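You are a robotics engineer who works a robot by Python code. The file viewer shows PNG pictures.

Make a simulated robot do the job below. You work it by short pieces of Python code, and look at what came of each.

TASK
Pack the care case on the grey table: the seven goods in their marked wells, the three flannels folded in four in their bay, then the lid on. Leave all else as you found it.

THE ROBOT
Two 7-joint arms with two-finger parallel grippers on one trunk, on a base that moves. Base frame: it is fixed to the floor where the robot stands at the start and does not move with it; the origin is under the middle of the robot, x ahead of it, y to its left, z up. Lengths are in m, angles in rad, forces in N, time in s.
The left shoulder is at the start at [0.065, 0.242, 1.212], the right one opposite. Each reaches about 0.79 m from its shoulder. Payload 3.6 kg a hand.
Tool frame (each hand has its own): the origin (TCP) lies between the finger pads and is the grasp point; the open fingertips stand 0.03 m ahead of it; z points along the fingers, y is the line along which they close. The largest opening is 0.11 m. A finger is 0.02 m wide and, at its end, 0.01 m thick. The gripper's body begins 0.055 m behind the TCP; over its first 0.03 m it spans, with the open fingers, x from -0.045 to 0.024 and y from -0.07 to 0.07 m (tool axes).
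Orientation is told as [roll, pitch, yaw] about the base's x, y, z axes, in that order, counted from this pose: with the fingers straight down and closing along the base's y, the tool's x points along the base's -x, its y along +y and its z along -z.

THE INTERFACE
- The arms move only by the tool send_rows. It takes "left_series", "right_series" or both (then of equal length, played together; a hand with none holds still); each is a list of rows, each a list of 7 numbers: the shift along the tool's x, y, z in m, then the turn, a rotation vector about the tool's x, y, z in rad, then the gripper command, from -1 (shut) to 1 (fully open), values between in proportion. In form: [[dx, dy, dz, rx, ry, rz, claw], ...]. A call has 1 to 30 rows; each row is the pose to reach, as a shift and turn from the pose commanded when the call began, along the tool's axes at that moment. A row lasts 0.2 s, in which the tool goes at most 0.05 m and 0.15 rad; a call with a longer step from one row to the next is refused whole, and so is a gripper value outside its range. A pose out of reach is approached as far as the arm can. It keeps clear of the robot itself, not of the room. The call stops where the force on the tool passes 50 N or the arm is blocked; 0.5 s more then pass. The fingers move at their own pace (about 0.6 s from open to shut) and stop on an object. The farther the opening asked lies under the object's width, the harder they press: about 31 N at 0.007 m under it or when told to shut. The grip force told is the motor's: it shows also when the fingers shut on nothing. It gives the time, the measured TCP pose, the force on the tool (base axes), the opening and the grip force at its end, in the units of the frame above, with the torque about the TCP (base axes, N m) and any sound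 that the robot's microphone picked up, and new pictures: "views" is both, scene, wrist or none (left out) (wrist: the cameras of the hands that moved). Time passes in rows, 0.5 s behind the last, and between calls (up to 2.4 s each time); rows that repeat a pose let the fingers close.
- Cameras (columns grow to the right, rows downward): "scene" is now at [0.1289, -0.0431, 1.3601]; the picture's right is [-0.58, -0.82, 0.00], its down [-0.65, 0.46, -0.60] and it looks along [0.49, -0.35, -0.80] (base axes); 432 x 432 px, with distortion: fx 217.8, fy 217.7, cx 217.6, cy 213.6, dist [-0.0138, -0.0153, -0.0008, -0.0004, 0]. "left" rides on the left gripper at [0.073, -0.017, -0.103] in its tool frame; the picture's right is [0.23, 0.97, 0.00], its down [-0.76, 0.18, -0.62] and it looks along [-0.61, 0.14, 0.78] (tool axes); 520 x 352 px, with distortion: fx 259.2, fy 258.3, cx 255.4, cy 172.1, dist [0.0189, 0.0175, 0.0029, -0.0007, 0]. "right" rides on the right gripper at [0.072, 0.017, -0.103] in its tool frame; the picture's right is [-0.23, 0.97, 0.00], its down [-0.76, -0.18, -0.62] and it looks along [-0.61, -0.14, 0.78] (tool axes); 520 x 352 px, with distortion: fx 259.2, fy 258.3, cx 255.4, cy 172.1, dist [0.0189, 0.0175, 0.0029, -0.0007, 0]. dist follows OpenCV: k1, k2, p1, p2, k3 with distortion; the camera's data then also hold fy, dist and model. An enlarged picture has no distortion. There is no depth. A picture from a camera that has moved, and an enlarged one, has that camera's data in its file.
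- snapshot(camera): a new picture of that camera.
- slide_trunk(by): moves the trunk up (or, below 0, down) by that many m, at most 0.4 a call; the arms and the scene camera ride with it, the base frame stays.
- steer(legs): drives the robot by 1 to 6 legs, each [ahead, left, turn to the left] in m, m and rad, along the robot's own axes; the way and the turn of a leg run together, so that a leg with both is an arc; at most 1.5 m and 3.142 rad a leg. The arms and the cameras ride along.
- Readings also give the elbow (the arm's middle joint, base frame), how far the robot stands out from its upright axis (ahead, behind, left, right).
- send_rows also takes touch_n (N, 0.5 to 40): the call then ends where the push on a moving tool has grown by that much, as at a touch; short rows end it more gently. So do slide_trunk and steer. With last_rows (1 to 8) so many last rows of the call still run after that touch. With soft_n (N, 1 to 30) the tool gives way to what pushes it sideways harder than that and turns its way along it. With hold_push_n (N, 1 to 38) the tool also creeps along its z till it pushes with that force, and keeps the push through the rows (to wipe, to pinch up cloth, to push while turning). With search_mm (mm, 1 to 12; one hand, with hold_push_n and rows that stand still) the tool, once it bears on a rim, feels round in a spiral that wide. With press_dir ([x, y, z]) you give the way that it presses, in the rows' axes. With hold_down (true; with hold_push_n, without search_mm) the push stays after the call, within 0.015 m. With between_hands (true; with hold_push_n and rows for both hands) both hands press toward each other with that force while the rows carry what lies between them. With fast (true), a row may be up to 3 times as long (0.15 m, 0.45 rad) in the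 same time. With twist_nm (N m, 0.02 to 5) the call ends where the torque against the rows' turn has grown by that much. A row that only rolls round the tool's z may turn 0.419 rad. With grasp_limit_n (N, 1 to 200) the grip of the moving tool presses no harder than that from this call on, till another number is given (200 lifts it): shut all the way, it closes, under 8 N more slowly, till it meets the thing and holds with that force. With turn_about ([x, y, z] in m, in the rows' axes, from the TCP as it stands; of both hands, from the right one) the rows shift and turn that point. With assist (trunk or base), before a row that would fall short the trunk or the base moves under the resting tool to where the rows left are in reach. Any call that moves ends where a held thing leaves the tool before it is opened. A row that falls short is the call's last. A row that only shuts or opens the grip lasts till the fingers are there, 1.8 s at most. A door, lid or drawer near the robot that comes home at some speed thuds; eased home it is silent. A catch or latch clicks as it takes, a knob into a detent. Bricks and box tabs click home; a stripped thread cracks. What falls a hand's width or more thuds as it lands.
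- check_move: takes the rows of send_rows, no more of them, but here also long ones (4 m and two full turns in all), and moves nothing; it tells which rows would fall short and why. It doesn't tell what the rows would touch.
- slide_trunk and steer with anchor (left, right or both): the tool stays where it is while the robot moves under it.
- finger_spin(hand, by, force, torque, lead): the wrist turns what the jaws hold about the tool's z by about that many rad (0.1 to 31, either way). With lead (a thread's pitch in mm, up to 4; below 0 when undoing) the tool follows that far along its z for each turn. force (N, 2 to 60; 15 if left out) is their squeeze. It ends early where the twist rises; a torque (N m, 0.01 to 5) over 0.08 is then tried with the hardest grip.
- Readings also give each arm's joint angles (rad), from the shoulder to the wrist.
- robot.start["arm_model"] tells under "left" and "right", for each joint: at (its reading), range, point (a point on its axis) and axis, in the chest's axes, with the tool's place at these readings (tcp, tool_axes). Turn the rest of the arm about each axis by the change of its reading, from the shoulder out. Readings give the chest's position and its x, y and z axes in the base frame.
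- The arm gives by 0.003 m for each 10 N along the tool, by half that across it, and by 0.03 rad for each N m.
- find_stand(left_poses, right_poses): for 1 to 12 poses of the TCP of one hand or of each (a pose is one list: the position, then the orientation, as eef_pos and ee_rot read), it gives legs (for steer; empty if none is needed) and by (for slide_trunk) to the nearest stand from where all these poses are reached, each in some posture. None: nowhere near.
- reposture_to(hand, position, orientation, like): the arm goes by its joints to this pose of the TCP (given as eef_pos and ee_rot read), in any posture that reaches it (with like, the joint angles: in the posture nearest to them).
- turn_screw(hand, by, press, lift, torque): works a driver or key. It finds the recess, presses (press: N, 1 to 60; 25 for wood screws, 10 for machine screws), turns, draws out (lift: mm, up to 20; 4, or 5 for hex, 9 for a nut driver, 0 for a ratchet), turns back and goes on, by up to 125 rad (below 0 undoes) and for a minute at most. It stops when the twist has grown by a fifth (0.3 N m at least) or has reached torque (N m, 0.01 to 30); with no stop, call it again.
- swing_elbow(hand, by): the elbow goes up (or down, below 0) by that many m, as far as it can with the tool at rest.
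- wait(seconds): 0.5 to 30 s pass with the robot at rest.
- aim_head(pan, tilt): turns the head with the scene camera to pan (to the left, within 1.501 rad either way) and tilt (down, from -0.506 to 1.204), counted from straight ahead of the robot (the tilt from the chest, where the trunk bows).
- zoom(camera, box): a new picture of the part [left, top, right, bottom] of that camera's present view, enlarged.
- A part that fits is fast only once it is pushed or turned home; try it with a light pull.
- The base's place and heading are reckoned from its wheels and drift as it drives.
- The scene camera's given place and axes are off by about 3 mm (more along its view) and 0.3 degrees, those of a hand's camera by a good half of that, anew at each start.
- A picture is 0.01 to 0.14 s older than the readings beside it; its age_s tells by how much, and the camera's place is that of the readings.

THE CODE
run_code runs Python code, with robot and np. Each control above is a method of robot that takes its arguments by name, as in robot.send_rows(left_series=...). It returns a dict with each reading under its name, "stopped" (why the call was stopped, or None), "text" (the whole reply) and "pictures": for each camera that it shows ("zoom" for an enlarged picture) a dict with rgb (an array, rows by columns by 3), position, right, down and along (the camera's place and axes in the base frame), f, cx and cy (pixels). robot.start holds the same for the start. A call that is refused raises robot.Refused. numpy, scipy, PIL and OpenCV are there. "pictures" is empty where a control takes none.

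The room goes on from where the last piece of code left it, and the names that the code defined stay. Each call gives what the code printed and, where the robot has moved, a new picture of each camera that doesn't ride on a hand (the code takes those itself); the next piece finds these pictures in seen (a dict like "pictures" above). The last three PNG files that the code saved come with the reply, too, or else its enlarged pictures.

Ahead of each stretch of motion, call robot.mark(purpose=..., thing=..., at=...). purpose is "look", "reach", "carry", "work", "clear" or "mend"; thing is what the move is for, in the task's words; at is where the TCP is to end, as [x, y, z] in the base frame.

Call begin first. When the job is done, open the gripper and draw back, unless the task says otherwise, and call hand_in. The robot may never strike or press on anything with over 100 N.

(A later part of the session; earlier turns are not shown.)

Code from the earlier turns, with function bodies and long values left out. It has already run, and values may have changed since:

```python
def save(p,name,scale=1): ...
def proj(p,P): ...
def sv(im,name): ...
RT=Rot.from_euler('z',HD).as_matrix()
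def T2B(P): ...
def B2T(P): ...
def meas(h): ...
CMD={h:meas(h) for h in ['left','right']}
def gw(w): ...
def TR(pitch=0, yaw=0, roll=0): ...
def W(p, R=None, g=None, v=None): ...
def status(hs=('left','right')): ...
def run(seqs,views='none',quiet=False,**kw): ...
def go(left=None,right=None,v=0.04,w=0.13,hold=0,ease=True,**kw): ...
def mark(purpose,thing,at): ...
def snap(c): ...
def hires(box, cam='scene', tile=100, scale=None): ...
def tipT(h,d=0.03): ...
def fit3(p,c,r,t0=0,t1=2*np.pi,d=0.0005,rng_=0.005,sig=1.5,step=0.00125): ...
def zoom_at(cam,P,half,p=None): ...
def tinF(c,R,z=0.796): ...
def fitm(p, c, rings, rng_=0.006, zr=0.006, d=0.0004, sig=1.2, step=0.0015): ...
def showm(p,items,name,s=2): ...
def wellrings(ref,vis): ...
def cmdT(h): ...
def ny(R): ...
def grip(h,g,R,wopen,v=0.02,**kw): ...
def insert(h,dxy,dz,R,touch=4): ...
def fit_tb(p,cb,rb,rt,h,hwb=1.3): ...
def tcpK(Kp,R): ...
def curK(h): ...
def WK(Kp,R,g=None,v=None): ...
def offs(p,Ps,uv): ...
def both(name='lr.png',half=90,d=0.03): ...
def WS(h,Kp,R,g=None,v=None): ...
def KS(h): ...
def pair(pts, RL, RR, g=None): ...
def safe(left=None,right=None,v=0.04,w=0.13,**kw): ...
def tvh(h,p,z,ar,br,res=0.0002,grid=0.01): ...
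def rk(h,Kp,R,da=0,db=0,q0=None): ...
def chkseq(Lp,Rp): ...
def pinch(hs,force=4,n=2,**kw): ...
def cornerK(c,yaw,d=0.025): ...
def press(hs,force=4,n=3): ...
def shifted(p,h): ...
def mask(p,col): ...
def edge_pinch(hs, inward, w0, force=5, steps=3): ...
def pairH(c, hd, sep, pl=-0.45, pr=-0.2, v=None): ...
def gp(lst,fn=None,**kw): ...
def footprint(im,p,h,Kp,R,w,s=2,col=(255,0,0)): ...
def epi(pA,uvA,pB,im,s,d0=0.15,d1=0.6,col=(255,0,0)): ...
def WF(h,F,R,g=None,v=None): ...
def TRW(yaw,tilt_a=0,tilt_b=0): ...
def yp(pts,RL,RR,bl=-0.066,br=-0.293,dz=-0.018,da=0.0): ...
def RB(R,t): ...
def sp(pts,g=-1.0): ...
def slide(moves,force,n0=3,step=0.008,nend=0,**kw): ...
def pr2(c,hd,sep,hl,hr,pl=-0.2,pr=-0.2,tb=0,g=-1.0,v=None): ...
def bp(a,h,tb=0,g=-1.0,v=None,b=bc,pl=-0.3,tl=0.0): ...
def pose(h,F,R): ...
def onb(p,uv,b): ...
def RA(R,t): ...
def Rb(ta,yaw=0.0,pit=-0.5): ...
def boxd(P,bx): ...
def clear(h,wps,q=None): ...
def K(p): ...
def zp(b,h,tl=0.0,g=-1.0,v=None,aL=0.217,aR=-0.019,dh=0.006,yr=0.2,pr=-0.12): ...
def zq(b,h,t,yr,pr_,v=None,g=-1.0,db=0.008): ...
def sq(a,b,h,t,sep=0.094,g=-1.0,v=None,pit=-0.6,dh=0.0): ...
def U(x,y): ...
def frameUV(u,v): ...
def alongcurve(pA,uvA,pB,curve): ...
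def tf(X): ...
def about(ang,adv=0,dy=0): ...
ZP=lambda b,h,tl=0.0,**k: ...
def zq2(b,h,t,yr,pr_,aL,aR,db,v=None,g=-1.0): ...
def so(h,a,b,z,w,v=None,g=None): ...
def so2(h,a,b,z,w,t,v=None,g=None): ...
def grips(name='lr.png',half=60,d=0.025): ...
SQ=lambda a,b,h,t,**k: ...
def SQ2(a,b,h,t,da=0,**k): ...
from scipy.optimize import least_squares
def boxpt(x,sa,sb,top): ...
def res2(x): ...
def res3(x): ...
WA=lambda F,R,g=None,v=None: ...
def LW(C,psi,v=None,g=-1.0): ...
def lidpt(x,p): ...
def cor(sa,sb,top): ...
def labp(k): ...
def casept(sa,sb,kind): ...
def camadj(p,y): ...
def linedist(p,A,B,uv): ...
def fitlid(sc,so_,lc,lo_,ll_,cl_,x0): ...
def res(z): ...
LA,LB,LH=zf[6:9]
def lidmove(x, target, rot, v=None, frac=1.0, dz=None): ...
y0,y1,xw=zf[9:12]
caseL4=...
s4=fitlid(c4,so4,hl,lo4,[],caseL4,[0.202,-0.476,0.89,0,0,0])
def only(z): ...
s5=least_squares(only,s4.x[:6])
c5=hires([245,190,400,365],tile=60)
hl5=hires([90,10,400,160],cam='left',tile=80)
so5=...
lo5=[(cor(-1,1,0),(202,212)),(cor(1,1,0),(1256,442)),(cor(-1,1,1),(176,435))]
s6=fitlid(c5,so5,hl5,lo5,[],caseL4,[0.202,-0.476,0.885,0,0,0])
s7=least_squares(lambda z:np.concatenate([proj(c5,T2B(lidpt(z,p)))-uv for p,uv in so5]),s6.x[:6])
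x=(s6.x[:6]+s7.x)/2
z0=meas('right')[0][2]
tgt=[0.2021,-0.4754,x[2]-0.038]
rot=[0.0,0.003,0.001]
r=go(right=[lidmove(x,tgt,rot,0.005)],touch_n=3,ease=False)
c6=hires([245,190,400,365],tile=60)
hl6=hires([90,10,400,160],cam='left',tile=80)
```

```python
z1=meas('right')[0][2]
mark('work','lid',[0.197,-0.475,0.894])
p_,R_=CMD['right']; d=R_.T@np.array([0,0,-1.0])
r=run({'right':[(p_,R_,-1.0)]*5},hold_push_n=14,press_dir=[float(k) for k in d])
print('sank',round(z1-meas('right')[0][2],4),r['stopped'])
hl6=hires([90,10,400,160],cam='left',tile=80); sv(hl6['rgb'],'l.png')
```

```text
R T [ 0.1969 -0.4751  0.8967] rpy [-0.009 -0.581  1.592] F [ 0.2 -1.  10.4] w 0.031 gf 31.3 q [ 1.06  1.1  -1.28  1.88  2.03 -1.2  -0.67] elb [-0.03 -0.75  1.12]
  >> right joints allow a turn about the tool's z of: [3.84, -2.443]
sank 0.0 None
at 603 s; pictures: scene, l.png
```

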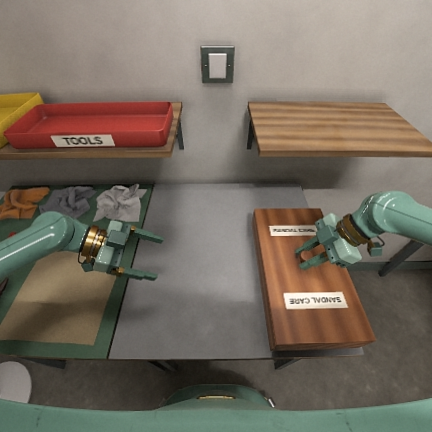

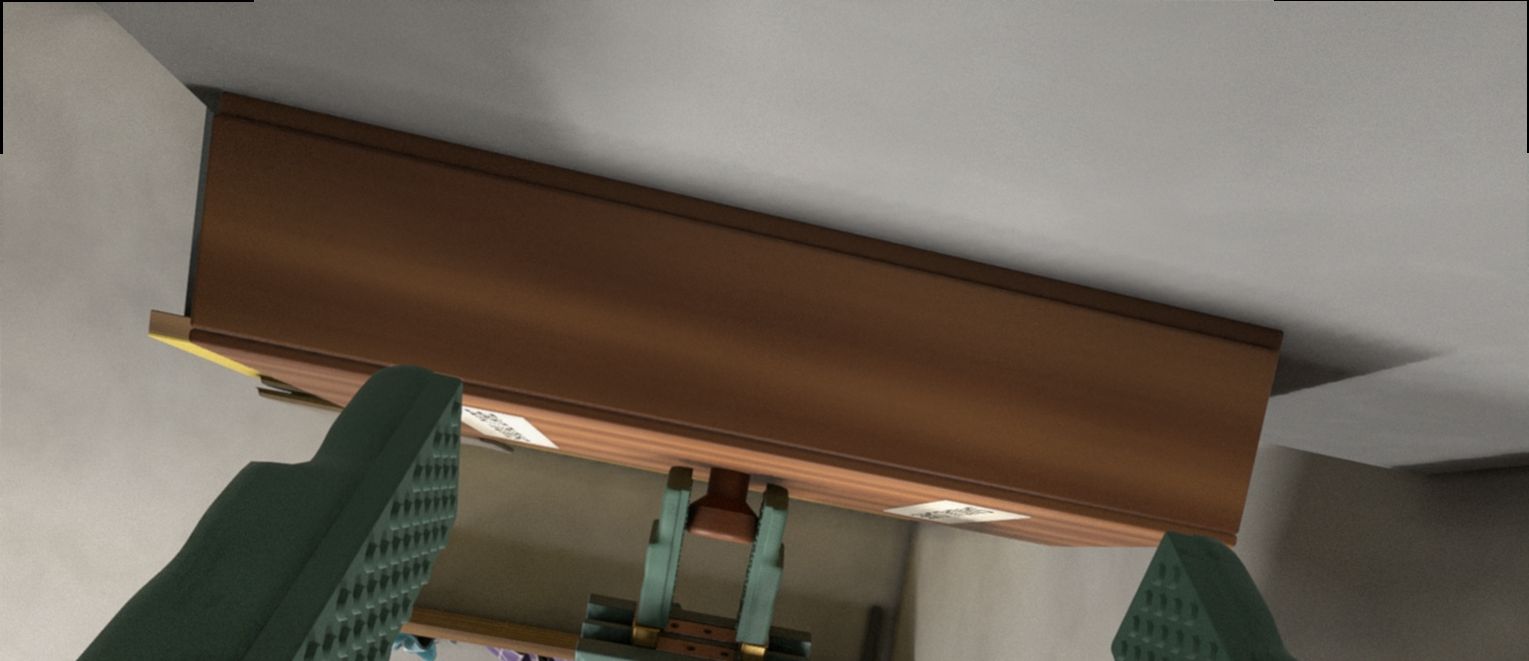

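```python
p_,R_=CMD['right']; pT=B2T(p_); zt_=(RT.T@R_)[:,2]
mark('clear','lid',pT-0.05*zt_)
r=go(right=[W(pT,R_,gw(0.065))],hold=1,quiet=True)
end=np.array([0.15,-0.63,1.04])
mark('clear','lid',end)
r=safe(right=[W(pT-0.05*zt_,R_,gw(0.08),0.025),W(end,TR(-0.75,1.57),1.0)])
status()
c7=hires([245,190,400,365],tile=60); sv(c7['rgb'],'case.png')
hl7=hires([90,10,400,160],cam='left',tile=80); sv(hl7['rgb'],'l.png')
pr_=snap('right'); save(pr_,'r.png',2)
```

```text
>> right joints allow a turn about the tool's z of: [3.84, -2.443]
CHECK 8 rows: every row is in reach
R T [ 0.1515 -0.6309  1.0353] rpy [ 0.002 -0.751  1.57 ] F [ 0.2 -0.6 -0.4] w 0.1101 gf 0.0 q [ 1.13  1.56 -1.11  1.81  2.76 -1.59 -0.99] elb [-0.13 -0.8   1.2 ]
  >> right joints allow a turn about the tool's z of: [3.84, -1.92]
L T [ 0.1942 -0.0905  0.9057] rpy [ 0.008 -1.049 -1.576] F [-0.1 -0.4  0.1] w 0.0902 gf 0.1 q [ 0.72  0.99 -0.99  1.82  2.32 -1.01 -1.05] elb [-0.04  0.24  1.06]
R T [ 0.1515 -0.6309  1.0353] rpy [ 0.002 -0.751  1.57 ] F [ 0.2 -0.6 -0.4] w 0.1101 gf 0.0 q [ 1.13  1.56 -1.11  1.81  2.76 -1.59 -0.99] elb [-0.13 -0.8   1.2 ]
at 607 s; pictures: scene, case.png, l.png, r.png
```

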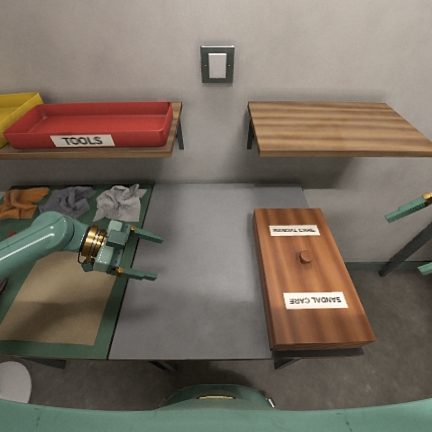

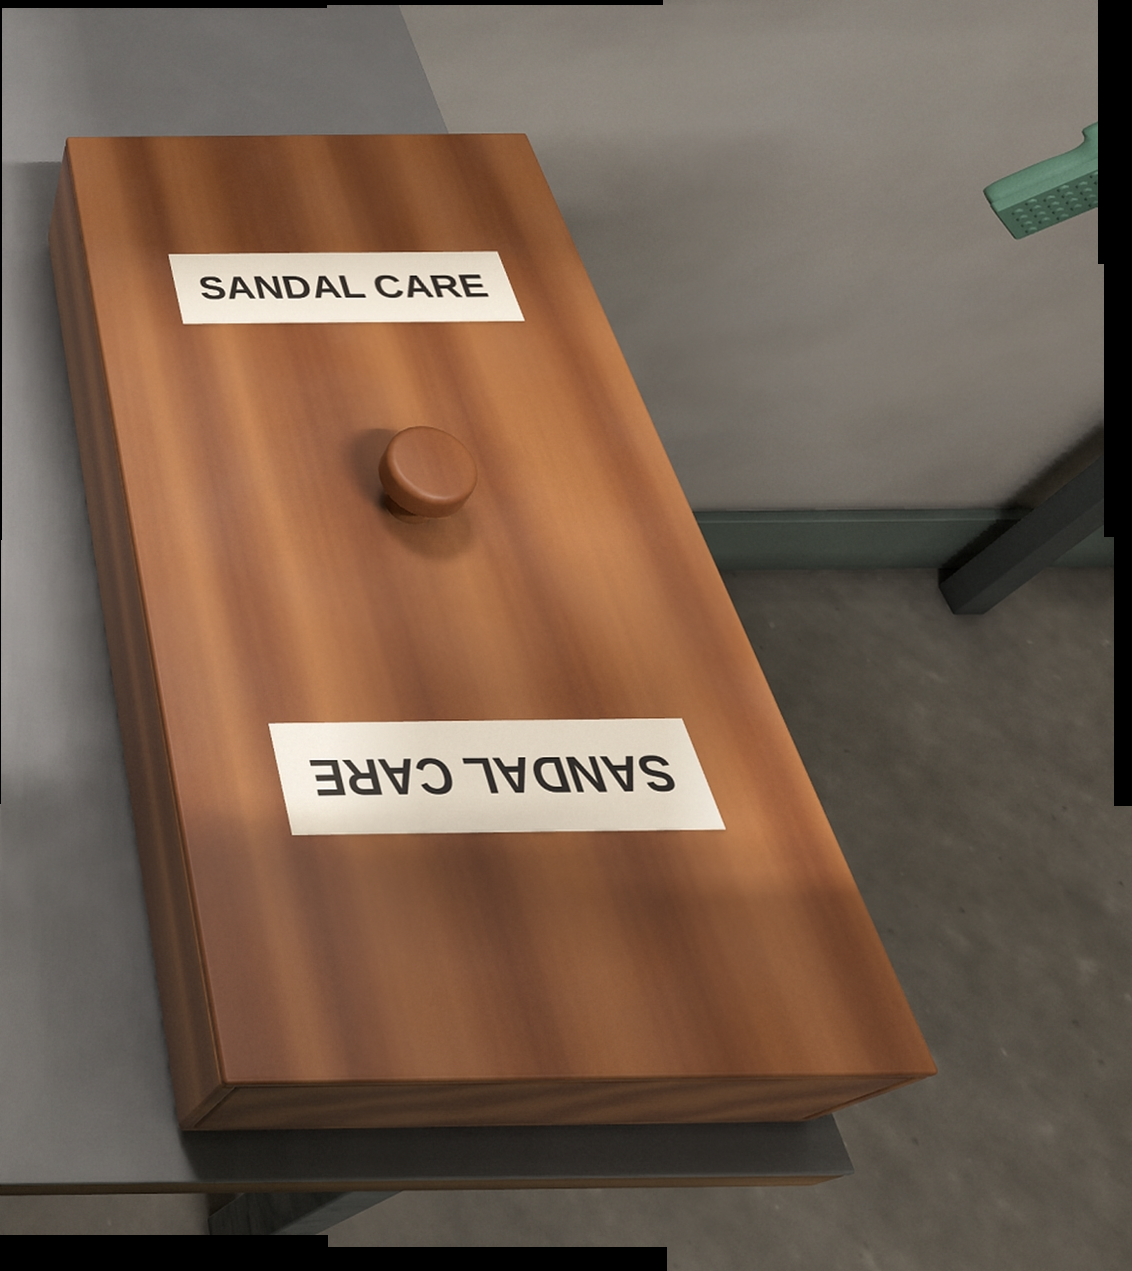

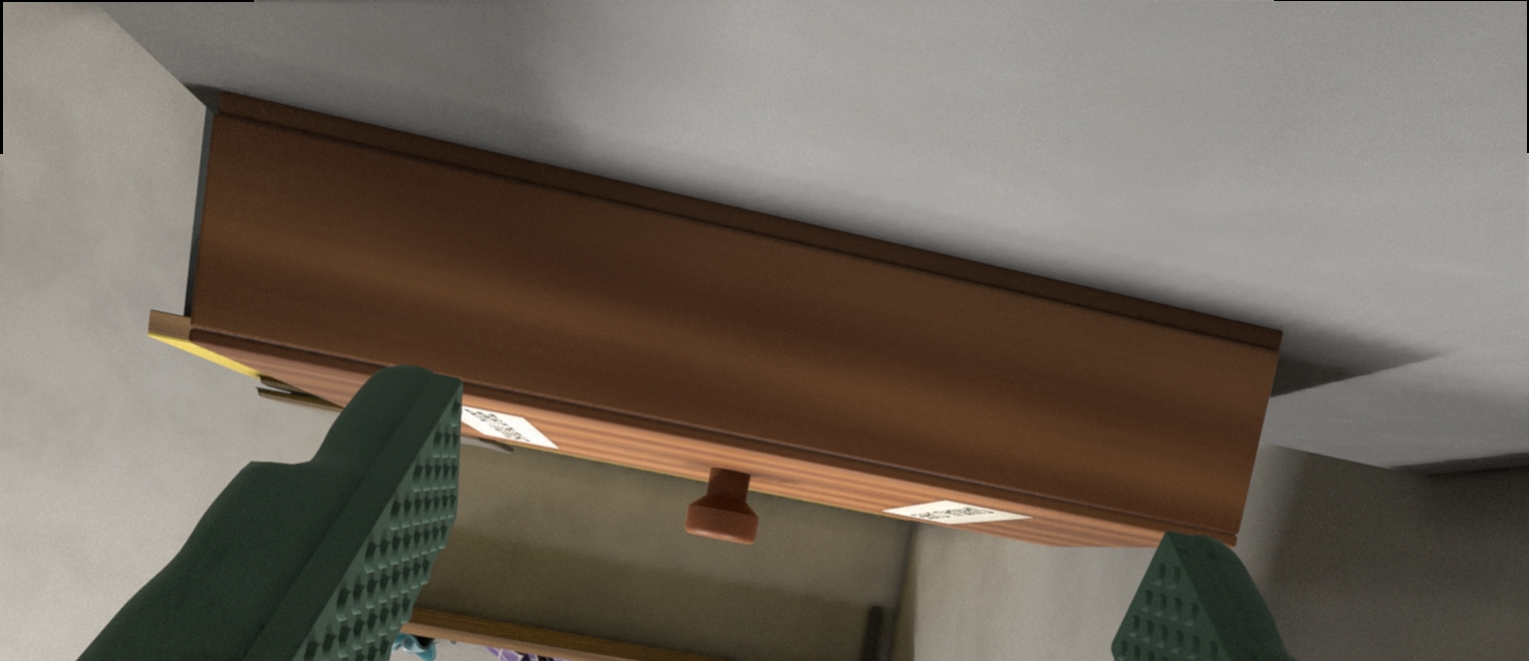

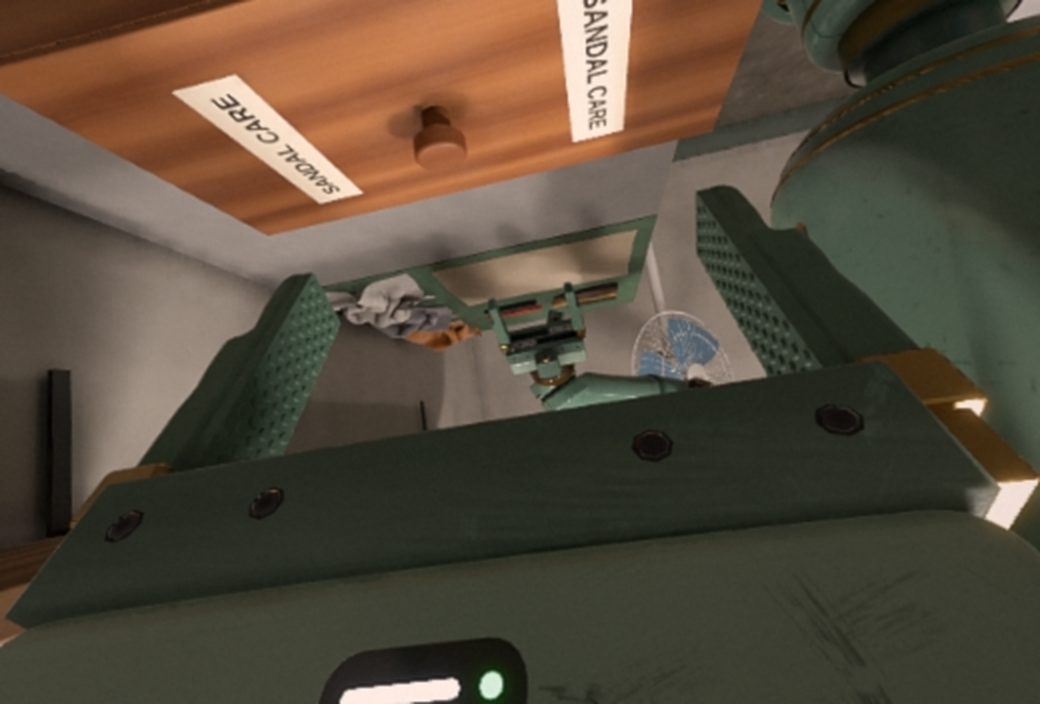

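Request:
hand_in()

```text
Handed in.
```

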